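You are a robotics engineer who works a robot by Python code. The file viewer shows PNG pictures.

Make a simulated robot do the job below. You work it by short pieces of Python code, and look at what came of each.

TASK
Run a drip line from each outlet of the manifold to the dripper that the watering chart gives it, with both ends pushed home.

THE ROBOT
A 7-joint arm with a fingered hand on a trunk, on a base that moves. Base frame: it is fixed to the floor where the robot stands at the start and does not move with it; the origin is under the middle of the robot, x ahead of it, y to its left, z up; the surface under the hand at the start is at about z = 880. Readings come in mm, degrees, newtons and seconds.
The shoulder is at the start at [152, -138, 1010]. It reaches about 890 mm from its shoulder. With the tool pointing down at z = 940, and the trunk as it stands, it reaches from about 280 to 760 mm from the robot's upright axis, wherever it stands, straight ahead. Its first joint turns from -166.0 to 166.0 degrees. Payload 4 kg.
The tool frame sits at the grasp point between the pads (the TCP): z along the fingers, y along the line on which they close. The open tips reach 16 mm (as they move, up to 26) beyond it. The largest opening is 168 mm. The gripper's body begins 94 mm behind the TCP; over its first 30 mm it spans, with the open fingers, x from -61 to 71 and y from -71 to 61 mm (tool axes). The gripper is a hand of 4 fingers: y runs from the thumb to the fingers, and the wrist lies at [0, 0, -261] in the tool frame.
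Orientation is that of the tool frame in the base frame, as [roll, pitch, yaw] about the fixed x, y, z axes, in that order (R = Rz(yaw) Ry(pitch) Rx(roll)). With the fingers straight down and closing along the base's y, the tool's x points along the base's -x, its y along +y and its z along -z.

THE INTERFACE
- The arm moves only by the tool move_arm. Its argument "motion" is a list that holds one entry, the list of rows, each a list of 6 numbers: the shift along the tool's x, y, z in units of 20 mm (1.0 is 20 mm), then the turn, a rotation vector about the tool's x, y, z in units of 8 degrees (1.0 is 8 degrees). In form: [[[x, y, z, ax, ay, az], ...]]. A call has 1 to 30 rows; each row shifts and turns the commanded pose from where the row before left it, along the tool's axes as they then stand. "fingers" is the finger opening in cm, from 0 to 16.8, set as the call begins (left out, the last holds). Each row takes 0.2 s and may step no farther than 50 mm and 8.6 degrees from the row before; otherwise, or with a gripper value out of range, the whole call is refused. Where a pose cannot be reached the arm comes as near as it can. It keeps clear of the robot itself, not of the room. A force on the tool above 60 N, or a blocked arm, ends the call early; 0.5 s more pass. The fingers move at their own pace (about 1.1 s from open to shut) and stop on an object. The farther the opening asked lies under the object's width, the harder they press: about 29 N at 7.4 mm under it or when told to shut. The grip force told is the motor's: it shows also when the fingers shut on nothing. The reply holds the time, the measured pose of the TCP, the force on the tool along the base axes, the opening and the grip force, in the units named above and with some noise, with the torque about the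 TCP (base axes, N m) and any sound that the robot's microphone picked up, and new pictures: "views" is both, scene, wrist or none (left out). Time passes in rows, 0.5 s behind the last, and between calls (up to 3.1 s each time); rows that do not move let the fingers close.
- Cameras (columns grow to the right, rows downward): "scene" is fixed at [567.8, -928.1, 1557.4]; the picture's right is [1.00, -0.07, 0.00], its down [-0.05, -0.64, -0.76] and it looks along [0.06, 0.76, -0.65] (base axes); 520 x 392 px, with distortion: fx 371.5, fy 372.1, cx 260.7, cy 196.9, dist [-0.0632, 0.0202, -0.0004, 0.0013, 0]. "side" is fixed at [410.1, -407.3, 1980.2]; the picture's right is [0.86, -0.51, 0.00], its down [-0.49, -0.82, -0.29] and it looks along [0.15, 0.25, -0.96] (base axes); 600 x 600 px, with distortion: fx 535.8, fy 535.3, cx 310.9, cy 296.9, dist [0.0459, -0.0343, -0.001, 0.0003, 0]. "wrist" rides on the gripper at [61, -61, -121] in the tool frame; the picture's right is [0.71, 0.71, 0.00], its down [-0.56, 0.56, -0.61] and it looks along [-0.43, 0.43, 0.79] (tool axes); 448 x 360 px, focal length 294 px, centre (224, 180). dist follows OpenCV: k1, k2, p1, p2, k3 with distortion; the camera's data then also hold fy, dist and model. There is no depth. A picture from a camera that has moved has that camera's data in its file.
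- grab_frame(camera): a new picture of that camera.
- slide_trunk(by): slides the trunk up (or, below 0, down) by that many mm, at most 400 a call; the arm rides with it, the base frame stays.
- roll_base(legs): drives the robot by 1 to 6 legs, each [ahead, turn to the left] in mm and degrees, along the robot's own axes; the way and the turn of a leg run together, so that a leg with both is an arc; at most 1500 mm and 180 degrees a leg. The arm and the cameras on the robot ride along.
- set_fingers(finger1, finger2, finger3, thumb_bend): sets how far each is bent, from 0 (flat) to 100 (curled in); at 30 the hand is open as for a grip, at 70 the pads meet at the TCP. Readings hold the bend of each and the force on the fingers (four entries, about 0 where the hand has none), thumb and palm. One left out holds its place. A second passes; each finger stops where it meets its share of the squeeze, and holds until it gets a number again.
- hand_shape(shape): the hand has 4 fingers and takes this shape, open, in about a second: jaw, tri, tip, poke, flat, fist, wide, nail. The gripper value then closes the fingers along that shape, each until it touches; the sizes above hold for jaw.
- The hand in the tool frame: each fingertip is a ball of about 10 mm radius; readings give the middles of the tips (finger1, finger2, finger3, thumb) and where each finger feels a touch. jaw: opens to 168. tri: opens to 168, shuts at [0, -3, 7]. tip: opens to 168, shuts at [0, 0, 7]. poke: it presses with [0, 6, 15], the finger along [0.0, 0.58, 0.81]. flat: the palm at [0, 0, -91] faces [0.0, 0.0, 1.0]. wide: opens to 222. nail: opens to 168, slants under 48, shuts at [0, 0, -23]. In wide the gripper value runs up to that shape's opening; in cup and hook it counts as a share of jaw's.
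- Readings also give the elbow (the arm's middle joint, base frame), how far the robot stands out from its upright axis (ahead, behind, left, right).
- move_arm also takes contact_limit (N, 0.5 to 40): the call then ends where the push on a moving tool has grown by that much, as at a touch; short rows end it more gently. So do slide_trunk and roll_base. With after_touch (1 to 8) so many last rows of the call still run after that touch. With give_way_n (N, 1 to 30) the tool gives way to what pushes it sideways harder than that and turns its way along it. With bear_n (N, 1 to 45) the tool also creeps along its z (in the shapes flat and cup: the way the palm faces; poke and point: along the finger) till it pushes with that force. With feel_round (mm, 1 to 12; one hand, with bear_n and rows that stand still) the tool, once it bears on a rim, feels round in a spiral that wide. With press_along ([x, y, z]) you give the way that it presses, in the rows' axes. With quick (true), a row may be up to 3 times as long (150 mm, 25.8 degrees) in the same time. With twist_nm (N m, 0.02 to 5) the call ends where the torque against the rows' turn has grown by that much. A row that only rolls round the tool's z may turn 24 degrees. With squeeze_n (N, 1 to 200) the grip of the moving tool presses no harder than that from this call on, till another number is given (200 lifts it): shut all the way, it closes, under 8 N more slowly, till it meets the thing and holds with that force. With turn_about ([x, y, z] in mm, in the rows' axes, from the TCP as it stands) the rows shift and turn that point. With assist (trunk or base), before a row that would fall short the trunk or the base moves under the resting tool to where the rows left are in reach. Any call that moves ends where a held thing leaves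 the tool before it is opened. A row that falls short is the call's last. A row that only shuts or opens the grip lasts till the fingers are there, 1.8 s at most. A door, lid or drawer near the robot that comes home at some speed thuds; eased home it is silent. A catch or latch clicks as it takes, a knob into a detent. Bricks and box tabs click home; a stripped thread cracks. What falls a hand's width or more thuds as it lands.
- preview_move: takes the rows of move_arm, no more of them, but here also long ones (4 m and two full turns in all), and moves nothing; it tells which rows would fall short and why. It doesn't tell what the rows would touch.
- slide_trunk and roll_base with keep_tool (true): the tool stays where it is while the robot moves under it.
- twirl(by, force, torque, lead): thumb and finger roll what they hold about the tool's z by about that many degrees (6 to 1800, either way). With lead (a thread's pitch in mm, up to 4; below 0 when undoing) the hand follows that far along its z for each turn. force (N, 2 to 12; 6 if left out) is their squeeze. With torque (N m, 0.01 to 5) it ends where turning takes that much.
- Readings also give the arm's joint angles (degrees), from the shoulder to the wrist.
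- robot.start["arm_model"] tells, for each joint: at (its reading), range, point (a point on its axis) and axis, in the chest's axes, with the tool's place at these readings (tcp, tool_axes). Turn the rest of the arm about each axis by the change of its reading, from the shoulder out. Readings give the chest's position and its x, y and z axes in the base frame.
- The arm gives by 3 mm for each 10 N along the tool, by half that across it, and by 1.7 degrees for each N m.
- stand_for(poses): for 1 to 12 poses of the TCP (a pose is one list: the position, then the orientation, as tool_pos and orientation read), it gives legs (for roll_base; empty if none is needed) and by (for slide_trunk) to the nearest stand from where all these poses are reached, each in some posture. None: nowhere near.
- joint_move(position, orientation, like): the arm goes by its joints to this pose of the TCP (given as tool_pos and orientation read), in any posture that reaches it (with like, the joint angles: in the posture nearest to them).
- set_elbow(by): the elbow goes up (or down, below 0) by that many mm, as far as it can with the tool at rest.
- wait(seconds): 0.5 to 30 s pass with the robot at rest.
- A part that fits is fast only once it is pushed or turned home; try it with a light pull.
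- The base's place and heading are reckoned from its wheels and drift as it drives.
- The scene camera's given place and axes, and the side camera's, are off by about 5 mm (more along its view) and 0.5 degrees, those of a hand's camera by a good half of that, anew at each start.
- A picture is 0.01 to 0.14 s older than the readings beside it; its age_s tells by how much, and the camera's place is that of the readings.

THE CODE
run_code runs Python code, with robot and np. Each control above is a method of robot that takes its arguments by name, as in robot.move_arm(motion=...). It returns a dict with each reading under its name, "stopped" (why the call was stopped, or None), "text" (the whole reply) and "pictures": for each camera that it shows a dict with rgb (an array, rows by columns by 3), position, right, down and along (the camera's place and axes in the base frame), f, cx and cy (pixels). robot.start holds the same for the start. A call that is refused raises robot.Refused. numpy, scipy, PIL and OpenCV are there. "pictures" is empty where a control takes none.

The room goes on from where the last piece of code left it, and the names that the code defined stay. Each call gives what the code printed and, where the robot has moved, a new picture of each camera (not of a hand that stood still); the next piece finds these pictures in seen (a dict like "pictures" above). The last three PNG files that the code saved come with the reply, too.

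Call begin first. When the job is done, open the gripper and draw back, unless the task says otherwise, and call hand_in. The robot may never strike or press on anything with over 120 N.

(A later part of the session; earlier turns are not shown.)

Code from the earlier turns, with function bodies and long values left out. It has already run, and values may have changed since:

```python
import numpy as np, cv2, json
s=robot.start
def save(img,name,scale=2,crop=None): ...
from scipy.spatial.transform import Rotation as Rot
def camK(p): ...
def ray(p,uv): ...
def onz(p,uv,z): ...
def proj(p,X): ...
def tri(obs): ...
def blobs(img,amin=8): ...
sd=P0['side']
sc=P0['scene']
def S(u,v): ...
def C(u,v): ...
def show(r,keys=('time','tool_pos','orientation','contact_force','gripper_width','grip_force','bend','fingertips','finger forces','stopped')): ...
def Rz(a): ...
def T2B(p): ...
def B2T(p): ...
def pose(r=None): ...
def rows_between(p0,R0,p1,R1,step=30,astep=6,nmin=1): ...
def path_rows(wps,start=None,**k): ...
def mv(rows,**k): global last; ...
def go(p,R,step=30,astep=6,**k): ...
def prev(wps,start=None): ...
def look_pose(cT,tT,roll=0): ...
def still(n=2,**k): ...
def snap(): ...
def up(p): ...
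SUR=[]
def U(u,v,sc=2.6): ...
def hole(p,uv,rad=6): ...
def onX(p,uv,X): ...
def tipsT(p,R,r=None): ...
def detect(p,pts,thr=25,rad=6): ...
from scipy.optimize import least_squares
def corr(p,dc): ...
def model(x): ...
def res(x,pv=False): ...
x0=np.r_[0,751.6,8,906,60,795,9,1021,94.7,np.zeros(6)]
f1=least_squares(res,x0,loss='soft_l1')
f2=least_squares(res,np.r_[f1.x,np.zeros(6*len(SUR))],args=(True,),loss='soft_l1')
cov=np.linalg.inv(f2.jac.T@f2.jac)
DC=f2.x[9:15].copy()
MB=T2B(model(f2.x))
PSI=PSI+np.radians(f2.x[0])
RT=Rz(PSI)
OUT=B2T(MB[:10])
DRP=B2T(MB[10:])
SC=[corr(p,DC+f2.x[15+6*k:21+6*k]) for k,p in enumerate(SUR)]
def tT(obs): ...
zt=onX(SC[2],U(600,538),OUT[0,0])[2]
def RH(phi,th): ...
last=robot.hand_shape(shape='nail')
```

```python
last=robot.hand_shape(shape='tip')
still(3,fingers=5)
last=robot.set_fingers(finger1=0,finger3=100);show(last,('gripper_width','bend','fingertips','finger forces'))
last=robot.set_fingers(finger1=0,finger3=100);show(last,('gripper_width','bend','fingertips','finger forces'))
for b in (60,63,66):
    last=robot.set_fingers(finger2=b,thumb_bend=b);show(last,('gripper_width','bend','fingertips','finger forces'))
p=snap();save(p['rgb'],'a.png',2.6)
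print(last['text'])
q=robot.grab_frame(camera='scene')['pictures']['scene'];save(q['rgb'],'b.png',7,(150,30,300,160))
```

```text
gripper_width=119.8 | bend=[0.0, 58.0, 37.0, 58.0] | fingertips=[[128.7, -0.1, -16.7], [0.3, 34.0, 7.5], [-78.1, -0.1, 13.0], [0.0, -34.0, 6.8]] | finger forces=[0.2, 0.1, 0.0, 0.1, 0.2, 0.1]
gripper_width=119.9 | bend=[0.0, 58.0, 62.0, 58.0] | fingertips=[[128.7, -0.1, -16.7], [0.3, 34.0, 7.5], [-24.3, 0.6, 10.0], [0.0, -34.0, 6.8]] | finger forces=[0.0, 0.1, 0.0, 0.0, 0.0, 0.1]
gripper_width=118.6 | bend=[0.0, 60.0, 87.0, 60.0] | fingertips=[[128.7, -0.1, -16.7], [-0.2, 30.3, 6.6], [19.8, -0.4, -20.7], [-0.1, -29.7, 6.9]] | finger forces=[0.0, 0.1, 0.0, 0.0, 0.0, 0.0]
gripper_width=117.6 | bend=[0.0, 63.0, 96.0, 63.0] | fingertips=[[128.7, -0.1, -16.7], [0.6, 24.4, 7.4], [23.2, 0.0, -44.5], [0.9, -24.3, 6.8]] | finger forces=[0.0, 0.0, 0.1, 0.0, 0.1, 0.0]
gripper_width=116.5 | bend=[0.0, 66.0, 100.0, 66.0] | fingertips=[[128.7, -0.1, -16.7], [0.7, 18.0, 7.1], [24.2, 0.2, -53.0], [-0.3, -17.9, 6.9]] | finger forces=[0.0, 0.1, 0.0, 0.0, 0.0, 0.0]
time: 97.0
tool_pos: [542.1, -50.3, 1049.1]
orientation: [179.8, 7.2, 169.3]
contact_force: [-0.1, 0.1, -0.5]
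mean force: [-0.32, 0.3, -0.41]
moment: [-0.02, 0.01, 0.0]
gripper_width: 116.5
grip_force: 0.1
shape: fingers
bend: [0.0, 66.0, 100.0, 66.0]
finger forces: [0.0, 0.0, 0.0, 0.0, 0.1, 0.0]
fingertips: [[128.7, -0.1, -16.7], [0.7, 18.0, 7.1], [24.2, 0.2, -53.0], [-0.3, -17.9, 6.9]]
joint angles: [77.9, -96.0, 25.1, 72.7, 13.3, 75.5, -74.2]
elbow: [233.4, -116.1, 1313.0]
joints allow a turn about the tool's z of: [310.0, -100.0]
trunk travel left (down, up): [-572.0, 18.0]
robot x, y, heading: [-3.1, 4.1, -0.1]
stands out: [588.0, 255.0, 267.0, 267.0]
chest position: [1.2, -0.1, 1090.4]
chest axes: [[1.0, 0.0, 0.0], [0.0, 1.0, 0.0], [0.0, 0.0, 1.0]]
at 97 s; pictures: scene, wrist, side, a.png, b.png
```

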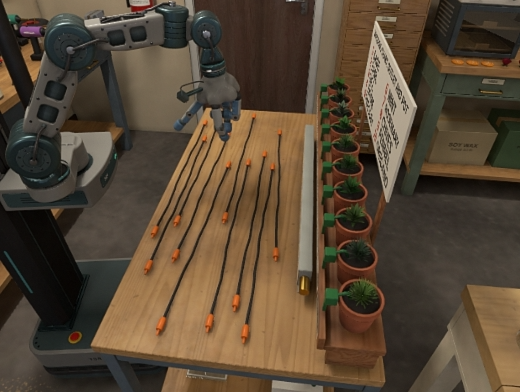

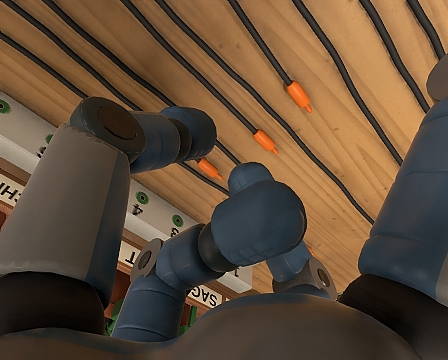

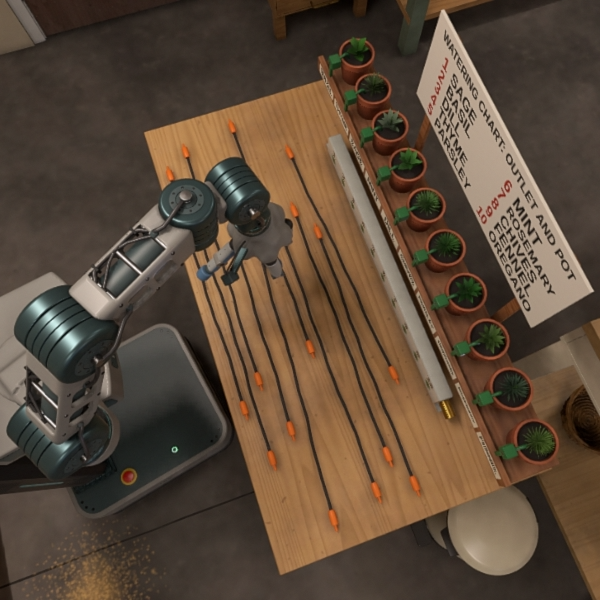

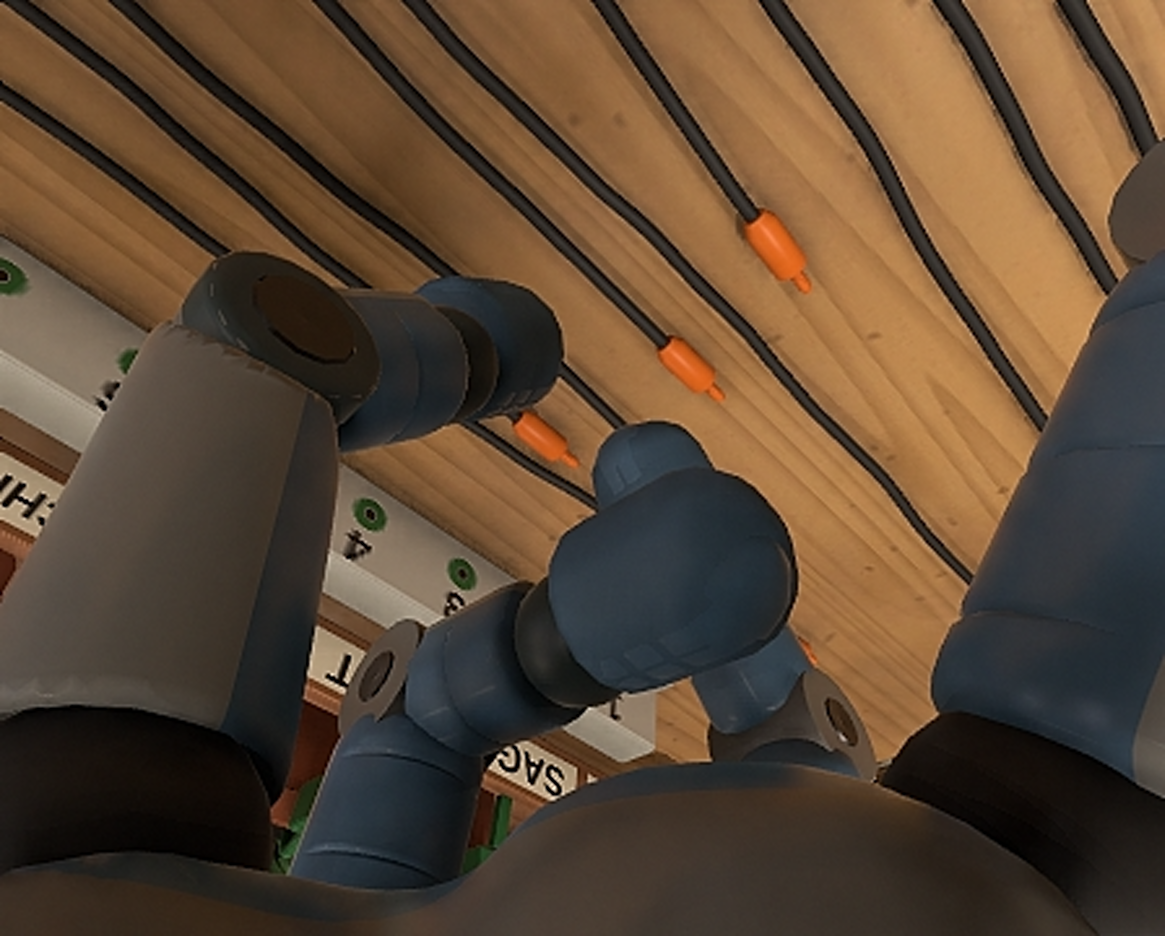

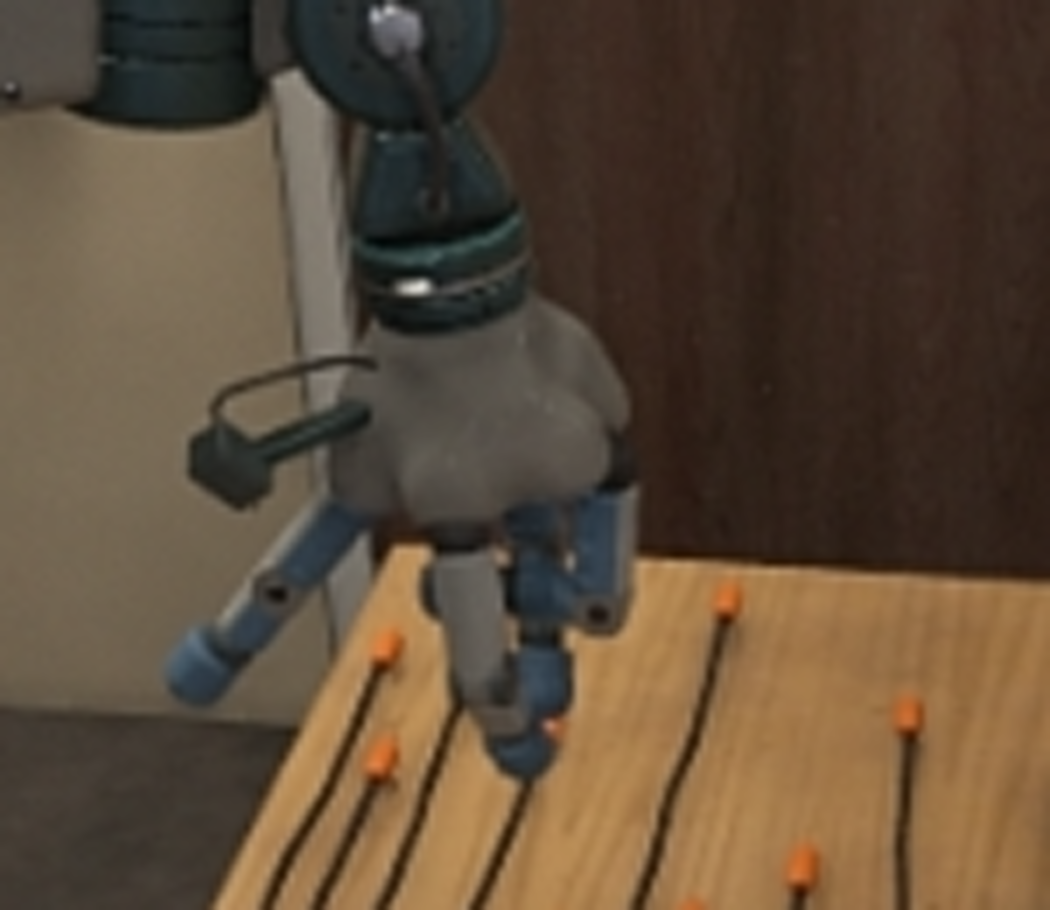

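```python
def rep(tag=''):
    p=snap();tp,tR=p['tool']
    print(tag,np.round(B2T(tp),1),last['orientation'],np.round(B2T(p['position']),1),np.round(tR.T@(p['position']-tp),1),last['chest position'],last['time'])
for i in range(3): rep('still')
tp,R=pose()
def shift(dT,n=1,R=None,**k):
    R=pose()[1] if R is None else R
    v=R.T@T2B(dT)/20/n
    return mv([[float(v[0]),float(v[1]),float(v[2]),0,0,0]]*n,**k)
for d in ([1,0,0],[1,0,0],[0,1,0],[0,1,0],[0,0,1],[0,0,-1],[0,-2,0],[-2,0,0],[20,0,0],[-20,0,0],[0,20,0],[0,-20,0]):
    shift(d);rep(str(d))
```

```text
still [ 541.9   52.  1049.1] [179.8, 7.2, 169.3] [ 465.    -9.1 1162.8] [  62.2  -60.5 -122.7] [1.2, -0.1, 1090.4] 97.3
still [ 541.9   52.  1049.1] [179.8, 7.2, 169.3] [ 465.    -9.  1162.8] [  62.2  -60.4 -122.7] [1.2, -0.1, 1090.4] 97.6
still [ 541.9   52.  1049.1] [179.8, 7.2, 169.3] [ 465.    -9.1 1162.8] [  62.2  -60.5 -122.7] [1.2, -0.1, 1090.4] 97.9
[1, 0, 0] [ 540.5   51.7 1049. ] [179.8, 7.2, 169.3] [ 465.8   -9.8 1161.2] [  60.1  -60.9 -120.9] [1.3, -0.1, 1090.4] 98.7
[1, 0, 0] [ 543.8   53.3 1049.1] [179.8, 7.2, 169.3] [ 467.8   -8.9 1161.3] [  61.4  -61.7 -121.1] [1.2, -0.1, 1090.4] 99.5
[0, 1, 0] [ 542.6   53.7 1049.2] [179.8, 7.2, 169.3] [ 467.3   -8.4 1161. ] [  60.8  -61.6 -120.6] [1.2, -0.1, 1090.4] 100.3
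[0, 1, 0] [ 541.7   54.7 1047.9] [179.8, 7.2, 169.3] [ 466.6   -6.5 1160.7] [  60.4  -60.6 -121.5] [1.2, -0.1, 1090.4] 101.1
[0, 0, 1] [ 543.2   54.4 1050.4] [179.8, 7.2, 169.3] [ 467.6   -7.1 1162.5] [  61.1  -61.  -120.9] [1.2, -0.1, 1090.4] 101.8
[0, 0, -1] [ 543.1   54.1 1048.9] [179.8, 7.2, 169.3] [ 467.1   -7.7 1161. ] [  61.4  -61.3 -121. ] [1.2, -0.1, 1090.4] 102.6
[0, -2, 0] [ 542.2   53.8 1048.5] [179.8, 7.2, 169.3] [ 466.6   -9.6 1160.5] [  61.   -62.9 -120.8] [1.2, -0.1, 1090.4] 103.4
[-2, 0, 0] [ 541.1   51.5 1048.2] [179.8, 7.2, 169.3] [ 464.7   -9.5 1160.6] [  61.8  -60.4 -121.3] [1.2, -0.1, 1090.4] 104.2
[20, 0, 0] [ 561.5   53.  1048.6] [179.8, 7.2, 169.3] [ 486.2   -9.9 1159.8] [  60.8  -62.4 -120. ] [1.1, -0.1, 1090.4] 105.3
[-20, 0, 0] [ 542.3   51.3 1047.1] [179.9, 7.0, 169.3] [ 465.5  -10.2 1160.2] [  62.5  -61.2 -121.7] [1.4, -0.1, 1090.0] 106.4
[0, 20, 0] [ 542.3   72.7 1048.4] [179.9, 7.0, 169.3] [ 466.6    9.8 1161.2] [  61.5  -62.5 -121.3] [1.2, -0.1, 1090.0] 107.4
[0, -20, 0] [ 541.3   53.5 1048.8] [179.8, 7.0, 169.3] [ 466.    -9.3 1161.4] [  61.2  -62.3 -121.2] [1.2, -0.2, 1090.0] 108.3
at 108 s; pictures: scene, wrist, side
```

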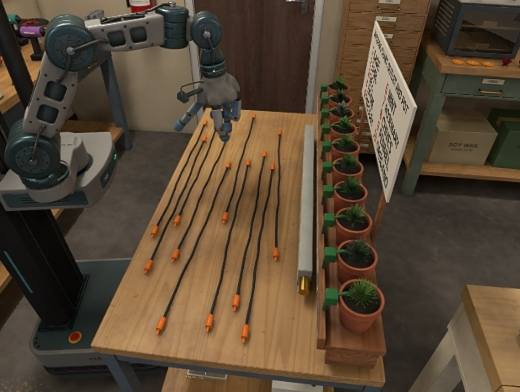

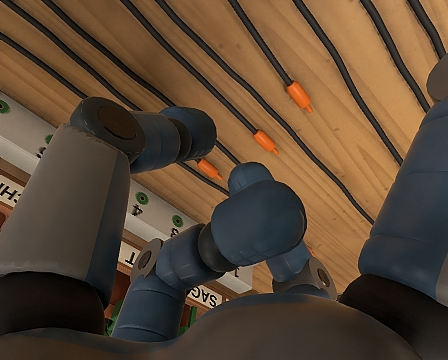

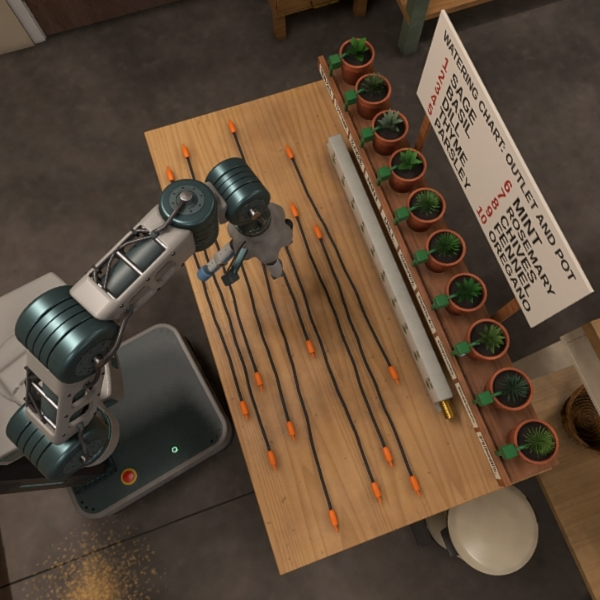

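```python
PIN=np.array([0,0,7.])
def tcp(pT,R): return T2B(pT)-R@PIN
def short(r):
    t=r['text'].split('\n')[0];return t[:230]
R=RH(0,7)
for i in range(10): print('out',i+1,short(prev([(tcp(OUT[i]-[14,0,0],R),R)])))
for i in range(10): print('drp',i+1,short(prev([(tcp(DRP[i]-[14,0,0],R),R)])))
def eul(R): return Rot.from_matrix(R).as_euler('xyz',degrees=True)
def P6(pT,R): return [float(x) for x in np.r_[tcp(pT,R),eul(R)]]
print(robot.stand_for(poses=[P6(DRP[i]-[10,0,0],R) for i in (0,3,6,9)]+[P6(OUT[i]-[10,0,0],R) for i in (0,9)])['text'])
print(robot.stand_for(poses=[P6(DRP[i]-[10,0,0],R) for i in (0,3)]+[P6(OUT[i]-[10,0,0],R) for i in (0,5)])['text'])
```

```text
out 1 every row is in reach
out 2 every row is in reach
out 3 every row is in reach
out 4 every row is in reach
out 5 every row is in reach
out 6 every row is in reach
out 7 every row is in reach
out 8 every row is in reach
out 9 every row is in reach
out 10 every row is in reach
drp 1 would fall short: row 3, 4 (row 3: the arm can't take that pose from this posture; short by 72.0 mm and 0.0 degrees; no clear posture reaches the last pose from here; it does with the base 200.0 mm ahead and 0.0 to the left; it do
drp 2 would fall short: row 3 (row 3: the arm can't take that pose from this posture; short by 124.0 mm and 0.0 degrees; no clear posture reaches the last pose from here; it does with the base 100.0 mm ahead and 0.0 to the left; it does
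drp 3 would fall short: row 3 (row 3: the arm can't take that pose from this posture; short by 77.0 mm and 0.0 degrees; no clear posture reaches the last pose from here; it does with the base 100.0 mm ahead and 0.0 to the left; it does 
drp 4 would fall short: row 2 (row 2: the arm can't take that pose from this posture; short by 26.0 mm and 0.0 degrees; no clear posture reaches the last pose from here; it does with the base 100.0 mm ahead and 0.0 to the left; it does 
drp 5 would fall short: row 2 (row 2: the arm can't take that pose from this posture; short by 11.0 mm and 0.0 degrees; no clear posture reaches the last pose from here; it does with the base 100.0 mm ahead and 0.0 to the left; it does 
drp 6 would fall short: row 2 (row 2: the arm can't take that pose from this posture; short by 12.0 mm and 0.0 degrees; no clear posture reaches the last pose from here; it does with the base 100.0 mm ahead and 0.0 to the left; it does 
drp 7 would fall short: row 3 (row 3: the arm can't take that pose from this posture; short by 27.0 mm and 0.0 degrees; no clear posture reaches the last pose from here; it does with the base 100.0 mm ahead and 0.0 to the left; it does 
drp 8 would fall short: row 3 (row 3: the arm can't take that pose from this posture; short by 59.0 mm and 0.0 degrees; no clear posture reaches the last pose from here; it does with the base 100.0 mm ahead and 0.0 to the left; it does 
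drp 9 would fall short: row 3 (row 3: the arm can't take that pose from this posture; short by 109.0 mm and 0.0 degrees; no clear posture reaches the last pose from here; it does with the base 200.0 mm ahead and 0.0 to the left; it does
drp 10 would fall short: row 3, 4 (row 3: the arm can't take that pose from this posture; short by 31.0 mm and 0.0 degrees; no clear posture reaches the last pose from here; it does with the base 300.0 mm ahead and 0.0 to the left; it do
legs: None
by: None
legs: None
by: None
at 108 s; pictures: scene, wrist, side
```

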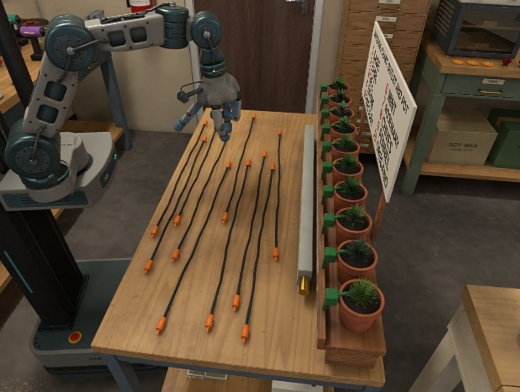

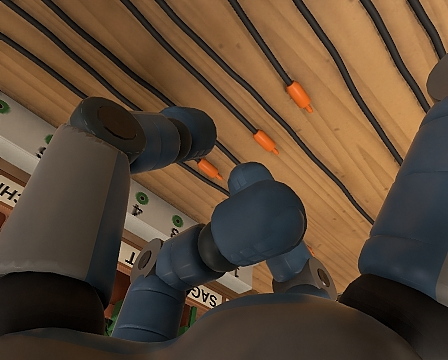

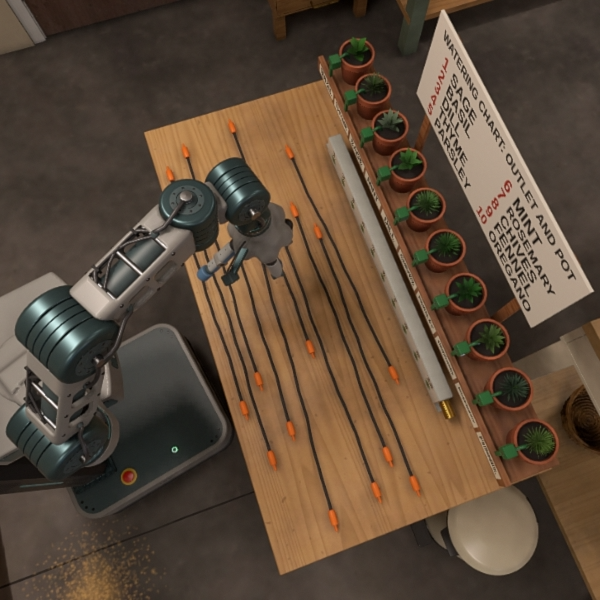

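```python
last=robot.hand_shape(shape='wide')
p,R=look_pose([200,-430,1120],[400,-250,500])
print(B2T(p),eul(R),tipsT(p,R),short(prev([(p,R)])))
for z in (150,200,250,300):
    print(z,[B2T(onz(sd,S(*uv),z)) for uv in [(365,713),(395,740),(445,815),(200,1135),(150,1075)]])
print(B2T(onz(sd,S(318,292),880)),B2T(onz(sd,S(618,1263),880)))
for z in (150,200,250,300,350): print(z,B2T(onz(sc,C(435,960),z)),B2T(onz(sc,C(420,1015),z)))
```

```text
[ 239.  -394.7  981.6] [-169.7  -10.1  165.3] [[ 120.8 -384.7 1013.2]
 [ 244.6 -277.5  968.3]
 [ 350.9 -401.4  967. ]
 [ 236.7 -510.  1012.4]] every row is in reach
150 [array([156.2, 285.4, 150. ]), array([189.1, 226.7, 150. ]), array([229.8,  85. , 150. ]), array([-226.8, -238. ,  150. ]), array([-276.7, -133.9,  150. ])]
200 [array([165. , 268.8, 200. ]), array([197. , 211.6, 200. ]), array([236.6,  73.9, 200. ]), array([-207.5, -240.3,  200. ]), array([-256. , -139.1,  200. ])]
250 [array([173.8, 252.1, 250. ]), array([204.9, 196.6, 250. ]), array([243.4,  62.7, 250. ]), array([-188.2, -242.6,  250. ]), array([-235.4, -144.3,  250. ])]
300 [array([182.7, 235.5, 300. ]), array([212.9, 181.6, 300. ]), array([250.2,  51.5, 300. ]), array([-168.9, -245. ,  300. ]), array([-214.7, -149.5,  300. ])]
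[361.6 508.4 880. ] [ 360.4 -488.4  880. ]
150 [ 300.  -207.1  150. ] [ 302.2 -287.1  150. ]
200 [ 315.3 -228.4  200. ] [ 317.4 -305.6  200. ]
250 [ 330.6 -249.7  250. ] [ 332.7 -324.   250. ]
300 [ 346.  -270.9  300. ] [ 347.9 -342.4  300. ]
350 [ 361.3 -292.2  350. ] [ 363.2 -360.8  350. ]
at 109 s; pictures: scene, wrist, side
```

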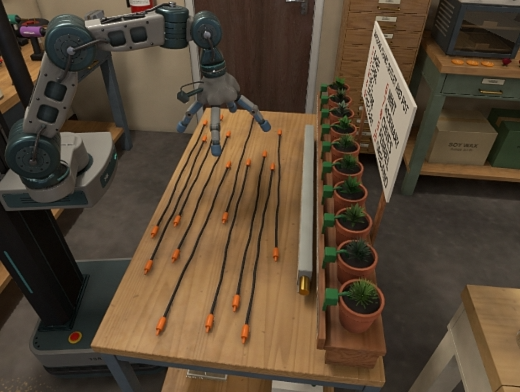

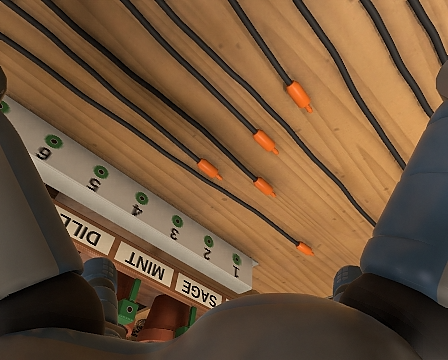

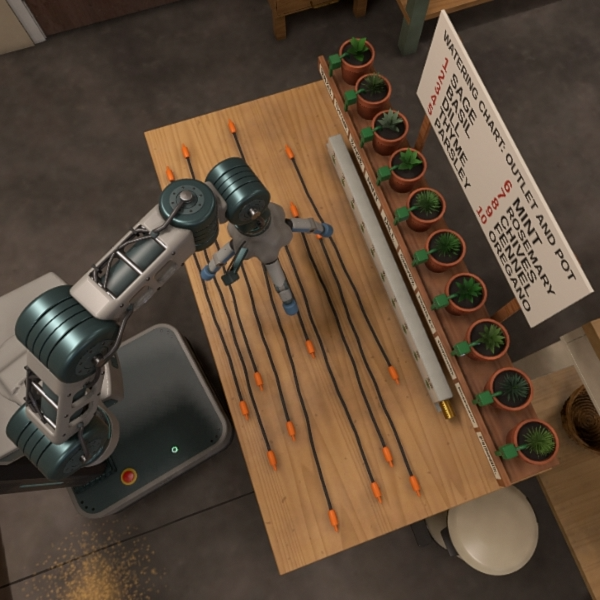

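```python
UND=[]
p,R=look_pose([220,-430,1160],[400,-250,500])
mv(path_rows([(T2B([450,-350,1060]),RH(0,0)),(p,R)],step=35));UND.append(corr(snap(),DC));show(last,('tool_pos','contact_force','joint angles'))
p,R=look_pose([130,-520,1140],[400,-250,500]);print(short(prev([(p,R)])))
go(p,R);UND.append(corr(snap(),DC));show(last,('tool_pos','contact_force','joint angles'))
save(up(UND[0]),'a.png',2.6);save(up(UND[1]),'b.png',2.6)
```

```text
tool_pos=[172.0, -438.0, 1019.2] | contact_force=[0.7, 0.9, -0.9] | joint angles=[105.8, -67.5, 5.0, 108.6, 41.8, 65.8, -156.0]
every row is in reach
tool_pos=[88.4, -495.2, 1009.5] | contact_force=[0.2, 0.3, -0.1] | joint angles=[122.7, -59.3, 11.7, 99.6, 17.5, 66.5, -158.9]
at 115 s; pictures: scene, wrist, side, a.png, b.png
```

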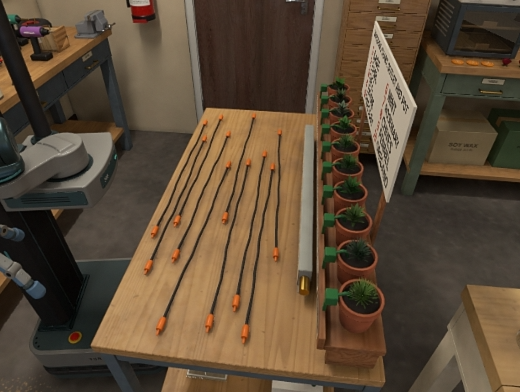

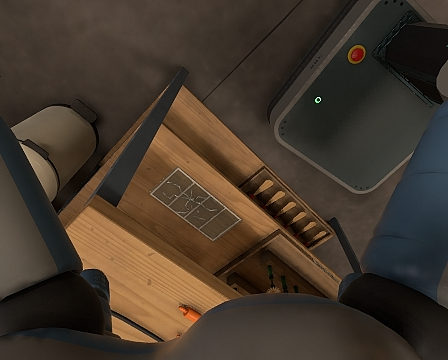

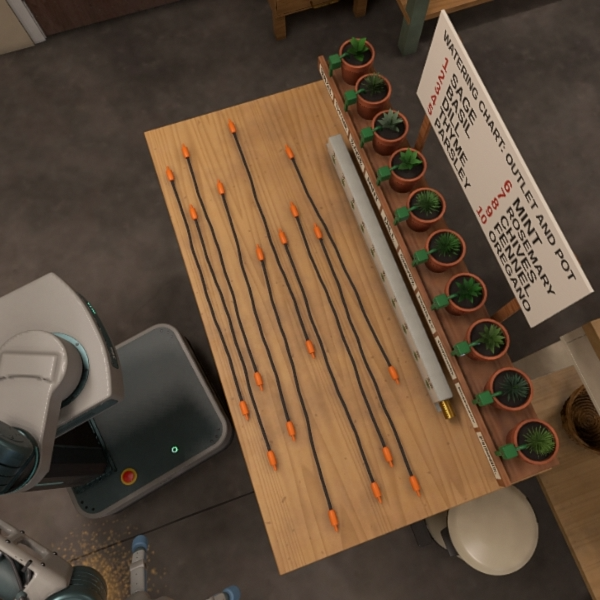

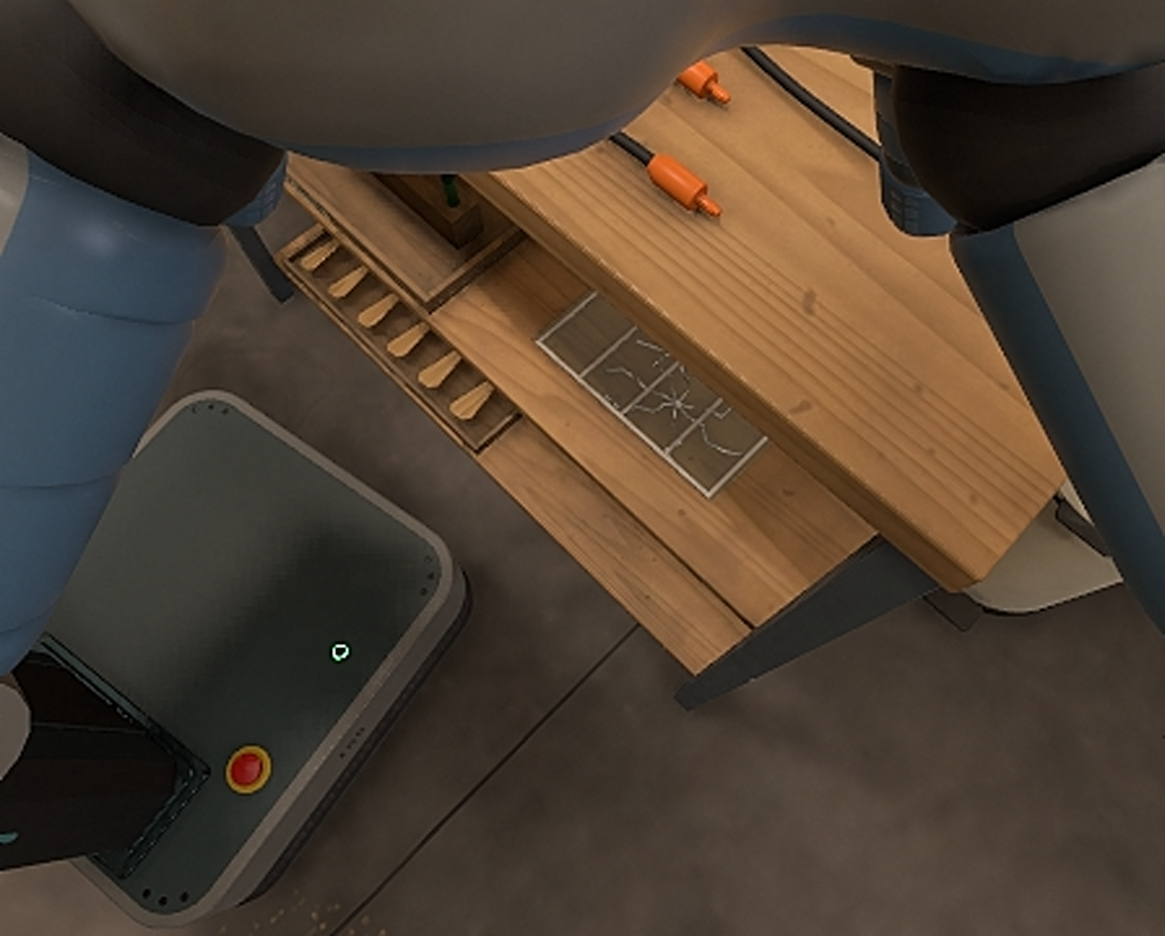

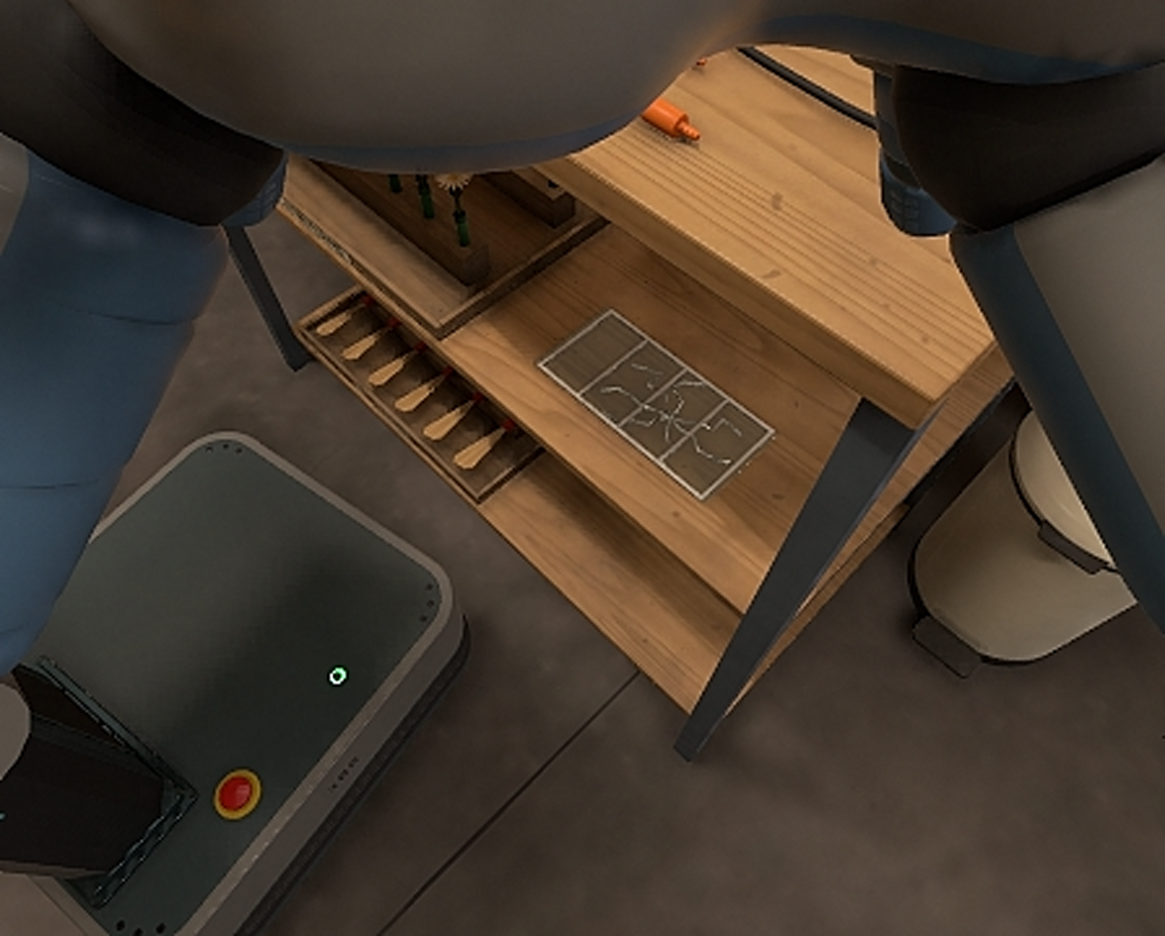

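```python
u0,u1=UND
print('leg foot near',B2T(onz(u0,U(688,710),0)),B2T(onz(u1,U(688,762),0)),B2T(onz(u0,U(673,695),0)))
print('leg foot far',B2T(onz(u0,U(283,301),0)),B2T(onz(u1,U(296,371),0)))
print('tray corner',tT([(u0,U(477,452)),(u1,U(477,502))]),tT([(u0,U(275,255)),(u1,U(293,326))]))
print('upper tray',tT([(u0,U(428,312)),(u1,U(440,338))]))
print('estop',tri([(u0,U(247,770)),(u1,U(236,794)),(sd,S(283,1048))]),'led',tri([(u0,U(340,652)),(u1,U(338,676)),(sd,S(384,988))]))
zb=tri([(u0,U(340,652)),(u1,U(338,676)),(sd,S(384,988))])[0][2]
for uv in [(215,390),(240,398),(330,457),(430,525),(458,555),(466,590),(450,625),(230,900)]: print(uv,onz(u0,U(*uv),zb),B2T(onz(u0,U(*uv),zb)))
for uv in [(480,460),(690,672)]:
    print([B2T(onz(u0,U(*uv),z)) for z in (100,130,160)])
```

```text
leg foot near [ 379.2 -491.5    0. ] [ 377.8 -493.2    0. ] [ 379.2 -462.1    0. ]
leg foot far [383.7 478.4   0. ] [378.5 474.5   0. ]
tray corner (array([421.2,  -1.3,  62.1]), [0.7, 0.7]) (array([425. , 531.1,  41.7]), [0.3, 0.3])
upper tray (array([415.7,  -9.6, 471.7]), [1.0, 1.0])
estop (array([ -84.1, -160.8,  240.4]), [3.0, 4.2, 7.2]) led (array([  72.4, -163.3,  246.8]), [3.6, 4.9, 8.4])
(215, 390) [241.4 195.2 246.8] [200.7 236.9 246.8]
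(240, 398) [251.5 159.7 246.8] [217.2 203.9 246.8]
(330, 457) [254.8   6.2 246.8] [249.1  53.7 246.8]
(430, 525) [ 255.8 -156.   246.8] [ 280.5 -105.5  246.8]
(458, 555) [ 245.1 -208.   246.8] [ 279.7 -158.5  246.8]
(466, 590) [ 216.3 -242.3  246.8] [ 257.8 -197.6  246.8]
(450, 625) [ 172.5 -252.1  246.8] [ 216.6 -215.4  246.8]
(230, 900) [-183.3 -237.7  246.8] [-135.6 -267.8  246.8]
[array([409.2, -29.3, 100. ]), array([403.8, -40.6, 130. ]), array([398.3, -52. , 160. ])]
[array([ 403.3, -455.3,  100. ]), array([ 398. , -454.6,  130. ]), array([ 392.7, -453.9,  160. ])]
at 115 s; pictures: none, as the robot has not moved
```

```python
RT0=RT.copy()
def toT(p,Rm,off):
    q=dict(p);q['position']=(np.array(p['position'])-off)@Rm
    for k in('right','down','along'): q[k]=np.array(p[k])@Rm
    return q
SIDE0=toT(sd,RT0,np.zeros(3));SCENE0=toT(sc,RT0,np.zeros(3))
go(T2B([420,-300,1080]),RH(0,0),step=40)
go(T2B([440,-100,1080]),RH(0,7),step=40)
last=robot.roll_base(legs=[[0,-10.7]]);show(last,('tool_pos','robot x, y, heading','stopped'))
last=robot.roll_base(legs=[[105,0]]);print(last['text'])
```

```text
tool_pos=[369.1, -257.1, 1082.0] | robot x, y, heading=[-0.8, -4.3, -11.3] | stopped=None
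time: 121.5
tool_pos: [470.5, -276.9, 1081.3]
orientation: [-179.9, 6.9, 157.9]
contact_force: [-0.4, -0.6, 0.0]
moment: [0.0, 0.02, 0.01]
gripper_width: 219.6
grip_force: 0.0
shape: wide
bend: [7.0, 7.0, 10.0, 4.0]
finger forces: [0.0, 0.0, 0.0, 0.0, 0.1, 0.0]
fingertips: [[122.1, 0.4, -12.2], [-0.4, 121.6, -11.0], [-119.2, 0.1, -10.5], [0.1, -119.3, -10.0]]
joint angles: [86.8, -86.3, -2.5, 102.2, 4.8, 73.5, -84.3]
elbow: [161.2, -197.2, 1353.2]
trunk travel left (down, up): [-572.0, 18.0]
robot x, y, heading: [101.5, -18.8, -11.1]
stands out: [542.0, 263.0, 267.0, 314.0]
chest position: [100.7, -18.9, 1088.4]
chest axes: [[0.9813, -0.1927, 0.0003], [0.1927, 0.9813, 0.0], [-0.0003, 0.0, 1.0]]
at 121 s; pictures: scene, wrist, side
```

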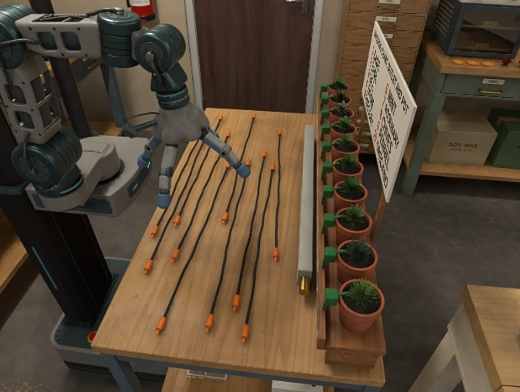

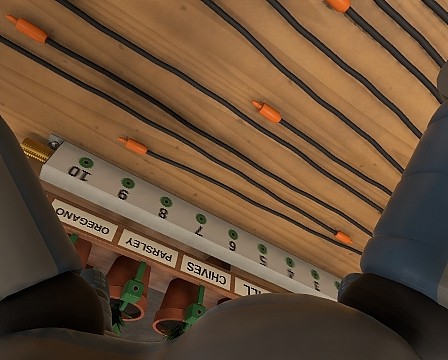

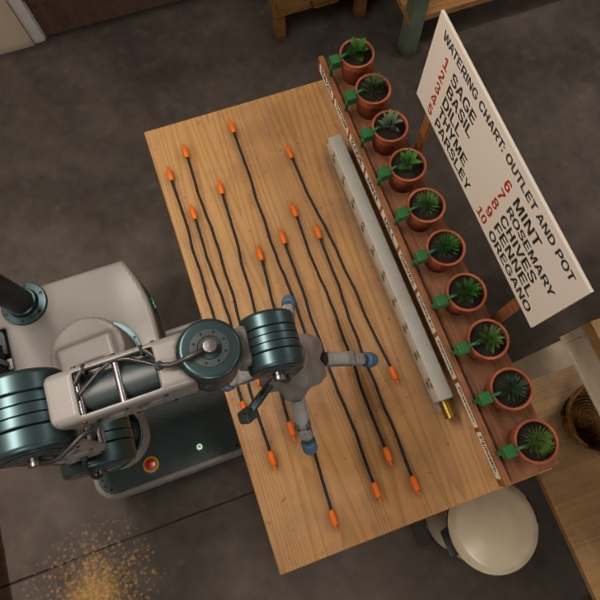

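```python
SUR2=[]
for y,ro in ((-330,-10),(-110,-25),(110,-25),(330,-10)):
    p,R=look_pose([510,y,1110],[770,y,950],ro)
    go(p,R,step=40,astep=7);still(2);q=corr(snap(),DC);q['det']=[t for t in detect(q,np.r_[OUT,DRP],thr=35,rad=7)];SUR2.append(q)
    print([(t[0],np.round(t[1]-proj(q,T2B(np.r_[OUT,DRP][t[0]])),1).tolist()) for t in q['det']])
def res2(x):
    M=np.r_[OUT,DRP]@Rz(PSI+np.radians(x[0])).T+x[1:4];o=[]
    for q in SUR2: o+=list((proj(q,M[[t[0] for t in q['det']]])-np.array([t[1] for t in q['det']])).ravel())
    return np.array(o)
f3=least_squares(res2,np.zeros(4),loss='soft_l1');print(np.round(f3.x,2).tolist(),np.std(f3.fun))
```

```text
[(7, [-2.4, -1.2]), (8, [-2.3, -1.3]), (9, [-2.5, -1.6]), (17, [-3.0, -1.0]), (18, [-3.3, -1.3]), (19, [-4.1, -1.4])]
[(4, [-2.8, -1.6]), (5, [-2.9, -1.6]), (6, [-2.7, -1.8]), (7, [-2.7, -2.4]), (8, [-3.0, -2.7]), (9, [-3.5, -2.7]), (15, [-3.3, -1.6]), (16, [-3.4, -1.9]), (17, [-4.1, -2.3])]
[(0, [-1.9, -0.7]), (1, [-1.9, -0.7]), (2, [-2.0, -0.8]), (3, [-1.9, -0.8]), (4, [-1.8, -1.4]), (5, [-2.0, -1.5]), (6, [-2.0, -1.9]), (7, [-2.4, -2.3]), (13, [-2.2, -1.0]), (14, [-2.2, -1.1]), (15, [-2.6, -1.4])]
[(0, [-3.3, 1.1]), (1, [-3.2, 0.9]), (2, [-3.2, 0.6]), (3, [-3.5, 0.4]), (10, [-4.2, 1.0]), (11, [-3.8, 1.0]), (12, [-3.5, 0.9])]
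[-0.38, -0.03, 2.03, 0.23] 0.5429577558012069
at 131 s; pictures: scene, wrist, side
```

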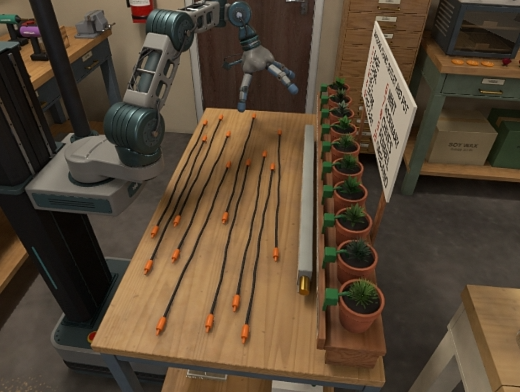

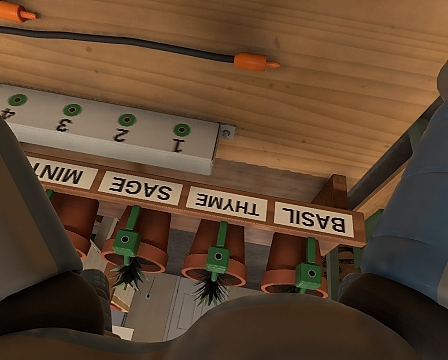

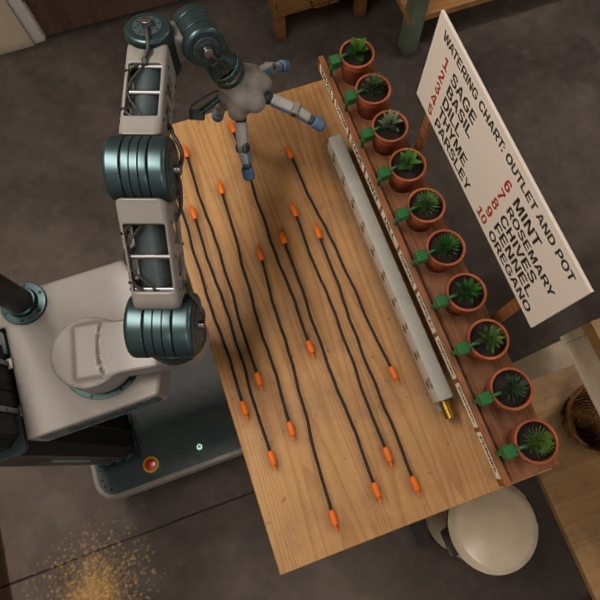

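```python
PSI=PSI+np.radians(f3.x[0]);RT=Rz(PSI);OFF=f3.x[1:4].copy()
def T2B(p): return np.array(p,float)@RT.T+OFF
def B2T(p): return (np.array(p,float)-OFF)@RT
def pose(r=None):
    r=r or last
    return B2T(r['tool_pos']),RT.T@Rot.from_euler('xyz',r['orientation'],degrees=True).as_matrix()
UP=np.array([0,0,1.])
def dirv(phi,pit=0):
    a,b=np.radians([phi,pit]);return np.array([np.cos(a)*np.cos(b),np.sin(a)*np.cos(b),np.sin(b)])
def RH(phi,th=6,rho=0):
    "table frame; rho>0 leans the wrist to the plug's right (-Y for phi=0)"
    d=dirv(phi);c,s_=np.cos(np.radians(th)),np.sin(np.radians(th))
    z=-c*UP+s_*d;x=-(c*d+s_*UP)
    return Rot.from_rotvec(d*np.radians(rho)).as_matrix()@np.c_[x,np.cross(z,x),z]
def tcp(pT,R): return np.array(pT,float)-R@PIN
def pin(): p,R=pose();return p+R@PIN
def force(r=None):
    r=r or last;return np.array(r.get('mean force') or r['contact_force'])@RT
def shift(dT,n=1,**k):
    v=pose()[1].T@np.array(dT,float)/20/n
    return mv([[float(v[0]),float(v[1]),float(v[2]),0,0,0]]*n,**k)
def snap():
    r=still(1,views='wrist');q=toT(corr(r['pictures']['wrist'],DC),RT,OFF);q['tool']=pose(r);q['tips']=np.array(r['fingertips']);return q
def fixed(name):
    q=dict(SIDE0 if name=='side' else SCENE0);q['rgb']=robot.grab_frame(camera=name)['pictures'][name]['rgb'];return q
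def st(tag=''):
    print(tag,'pin',pin(),'F',force(),'bend',last['bend'],'ff',last['finger forces'],'j',np.round(last['joint angles']).astype(int).tolist(),'chest',last['chest position'][2],last.get('stopped') or '',last.get('sound') or '')
def fing(**k):
    global last
    last=robot.set_fingers(**k);return last
for i,rho in ((0,0),(0,20),(0,30),(1,0),(1,15),(2,0),(4,0),(7,0),(8,0),(8,-15),(9,-20),(9,-30)):
    R=RH(0,6,rho);print(i+1,rho,short(prev([(tcp(DRP[i]-[8,0,0],R),R)]))[:150])
print((RH(0,6,20)@[0,0,-261]))
```

```text
1 0 would fall short: row 2 (row 2: the arm can't take that pose from this posture; short by 82.0 mm and 18.0 degrees; no clear posture reaches the last p
1 20 would fall short: row 2 (row 2: the arm can't take that pose from this posture; short by 28.0 mm and 6.0 degrees; no clear posture reaches the last po
1 30 would fall short: row 2 (row 2: the arm can't take that pose from this posture; short by 15.0 mm and 4.0 degrees; no clear posture reaches the last po
2 0 would fall short: row 2 (row 2: the arm can't take that pose from this posture; short by 35.0 mm and 9.0 degrees; no clear posture reaches the last po
2 15 would fall short: row 2 (row 2: the arm can't take that pose from this posture; short by 8.0 mm and 2.0 degrees; no clear posture reaches the last pos
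3 0 every row is in reach
5 0 every row is in reach
8 0 every row is in reach
9 0 every row is in reach
9 -15 would fall short: row 5 (row 5: the arm can't take that pose from this posture; short by 12.0 mm and 1.0 degrees; another posture of the arm reaches t
10 -20 would fall short: row 6 (row 6: the arm can't take that pose from this posture; short by 55.0 mm and 4.0 degrees; no clear posture reaches the last po
10 -30 would fall short: row 6 (row 6: joint 7 at its end (1 is at the shoulder); short by 23.0 mm and 2.0 degrees; no clear posture reaches the last pose fr
[-27.3 -88.8 243.9]
at 131 s; pictures: scene, wrist, side
```

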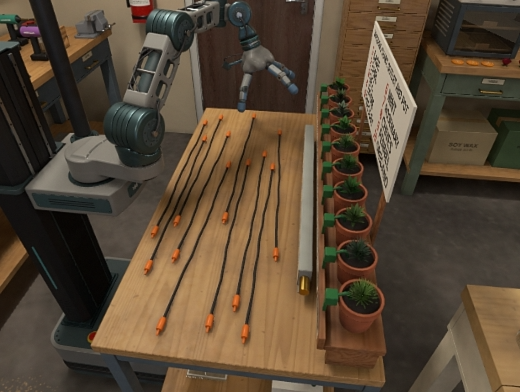

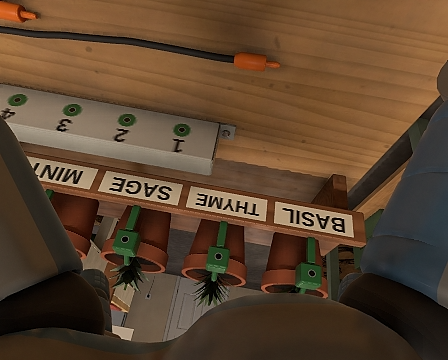

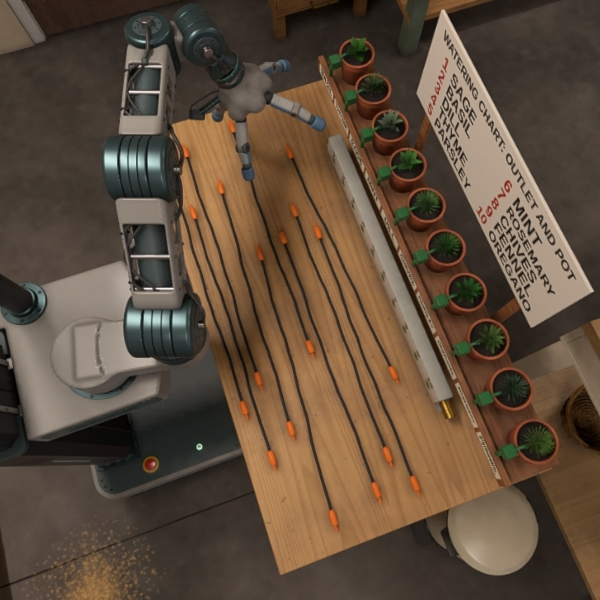

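```python
AM=s['arm_model'];Aat=np.array(AM['at']);Arng=np.array(AM['range']);Apt=np.array(AM['point']);Aax=np.array(AM['axis'],float);Aax/=np.linalg.norm(Aax,axis=1)[:,None]
def fk(q,pts=False):
    R=np.eye(3);t=np.zeros(3);P=[]
    for i in range(7):
        P.append(R@Apt[i]+t)
        Ri=Rot.from_rotvec(Aax[i]*np.radians(q[i]-Aat[i])).as_matrix()
        t=t+R@(Apt[i]-Ri@Apt[i]);R=R@Ri
    out=(R@np.array(AM['tcp'])+t,R@np.array(AM['tool_axes']).T)
    return out+(np.array(P),) if pts else out
def chest(r=None):
    r=r or last
    return B2T(r['chest position']),RT.T@np.array(r['chest axes']).T
cp,cR=chest();p_,R_=fk(last['joint angles']);print(cR@p_+cp,pose()[0],cp)
def ik(p,R,cp,cR,q0=None):
    def f(q):
        a,b=fk(q);return np.r_[cR@a+cp-p,Rot.from_matrix((cR@b).T@R).as_rotvec()*300]
    best=None
    for q00 in ([q0] if q0 is not None else [[0,0,60,20,0,80,-60],[-30,0,60,20,0,80,-20],[40,0,60,20,0,80,-100]]):
        o=least_squares(f,np.clip(q00,Arng[:,0]+1,Arng[:,1]-1),bounds=(Arng[:,0],Arng[:,1]))
        if best is None or o.cost<best.cost:best=o
    return best.x,np.linalg.norm(best.fun)
for i,rho in ((0,0),(0,20),(0,30),(0,45),(0,60),(1,0),(1,15),(1,30),(2,0),(8,0),(8,-15),(8,-30),(9,-20),(9,-30),(9,-45),(9,-60)):
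    R=RH(0,6,rho)
    o=[ik(tcp(DRP[i]-[8,0,0],R),R,np.r_[cp[:2],z],cR) for z in (1075,1105)]
    print(i+1,rho,[(np.round(q).astype(int).tolist(),round(e,1)) for q,e in o])
```

```text
[ 628.7  331.  1026.7] [ 628.9  331.4 1026.1] [ 103.1   -1.5 1090.1]
1 0 [([-37, 3, 63, 12, -9, 95, -48], np.float64(48.2)), ([-37, 4, 66, 11, -9, 93, -48], np.float64(41.5))]
1 20 [([-25, -1, 52, 34, -44, 69, -18], np.float64(26.6)), ([-26, 0, 56, 33, -43, 69, -19], np.float64(17.5))]
1 30 [([-21, 0, 54, 34, -56, 60, -10], np.float64(14.1)), ([-22, 0, 58, 33, -55, 59, -12], np.float64(5.5))]
1 45 [([-31, 21, 65, 21, -75, 46, 0], np.float64(0.0)), ([-38, 28, 56, 45, -62, 40, -20], np.float64(0.0))]
1 60 [([20, -44, 69, 25, -58, 28, -7], np.float64(0.0)), ([23, -47, 72, 25, -55, 26, -10], np.float64(0.0))]
2 0 [([-30, 3, 62, 12, -13, 100, -50], np.float64(10.6)), ([-30, 3, 66, 9, -16, 99, -47], np.float64(3.4))]
2 15 [([-24, -8, 66, 2, 48, 102, -104], np.float64(4.0)), ([-20, 0, 50, 40, -46, 73, -23], np.float64(1.0))]
2 30 [([-7, -8, 55, 31, -70, 61, -2], np.float64(0.0)), ([-5, -13, 44, 58, -46, 52, -27], np.float64(0.0))]
3 0 [([-3, -21, 52, 29, -34, 94, -32], np.float64(0.0)), ([-11, -8, 56, 27, -59, 92, -13], np.float64(0.0))]
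9 0 [([29, -3, 61, 12, 13, 101, -129], np.float64(3.4)), ([31, -1, 51, 38, -24, 84, -96], np.float64(8.0))]
9 -15 [([13, 20, 66, 2, -48, 102, -77], np.float64(0.0)), ([20, 12, 69, 3, -63, 101, -61], np.float64(0.0))]
9 -30 [([9, 5, 43, 53, 57, 57, -160], np.float64(0.0)), ([4, 12, 41, 62, 46, 52, -150], np.float64(0.0))]
10 -20 [([24, 1, 51, 36, 46, 69, -163], np.float64(21.9)), ([24, 0, 55, 35, 45, 69, -161], np.float64(12.5))]
10 -30 [([20, 0, 53, 35, 58, 60, -170], np.float64(10.0)), ([20, 0, 57, 34, 57, 59, -168], np.float64(1.1))]
10 -45 [([-6, 28, 58, 35, 57, 43, -171], np.float64(0.0)), ([-13, 38, 65, 28, 55, 43, -171], np.float64(0.0))]
10 -60 [([2, 13, 49, 65, 58, 19, -153], np.float64(0.0)), ([-26, 49, 70, 29, 56, 25, -168], np.float64(0.0))]
at 131 s; pictures: none, as the robot has not moved
```

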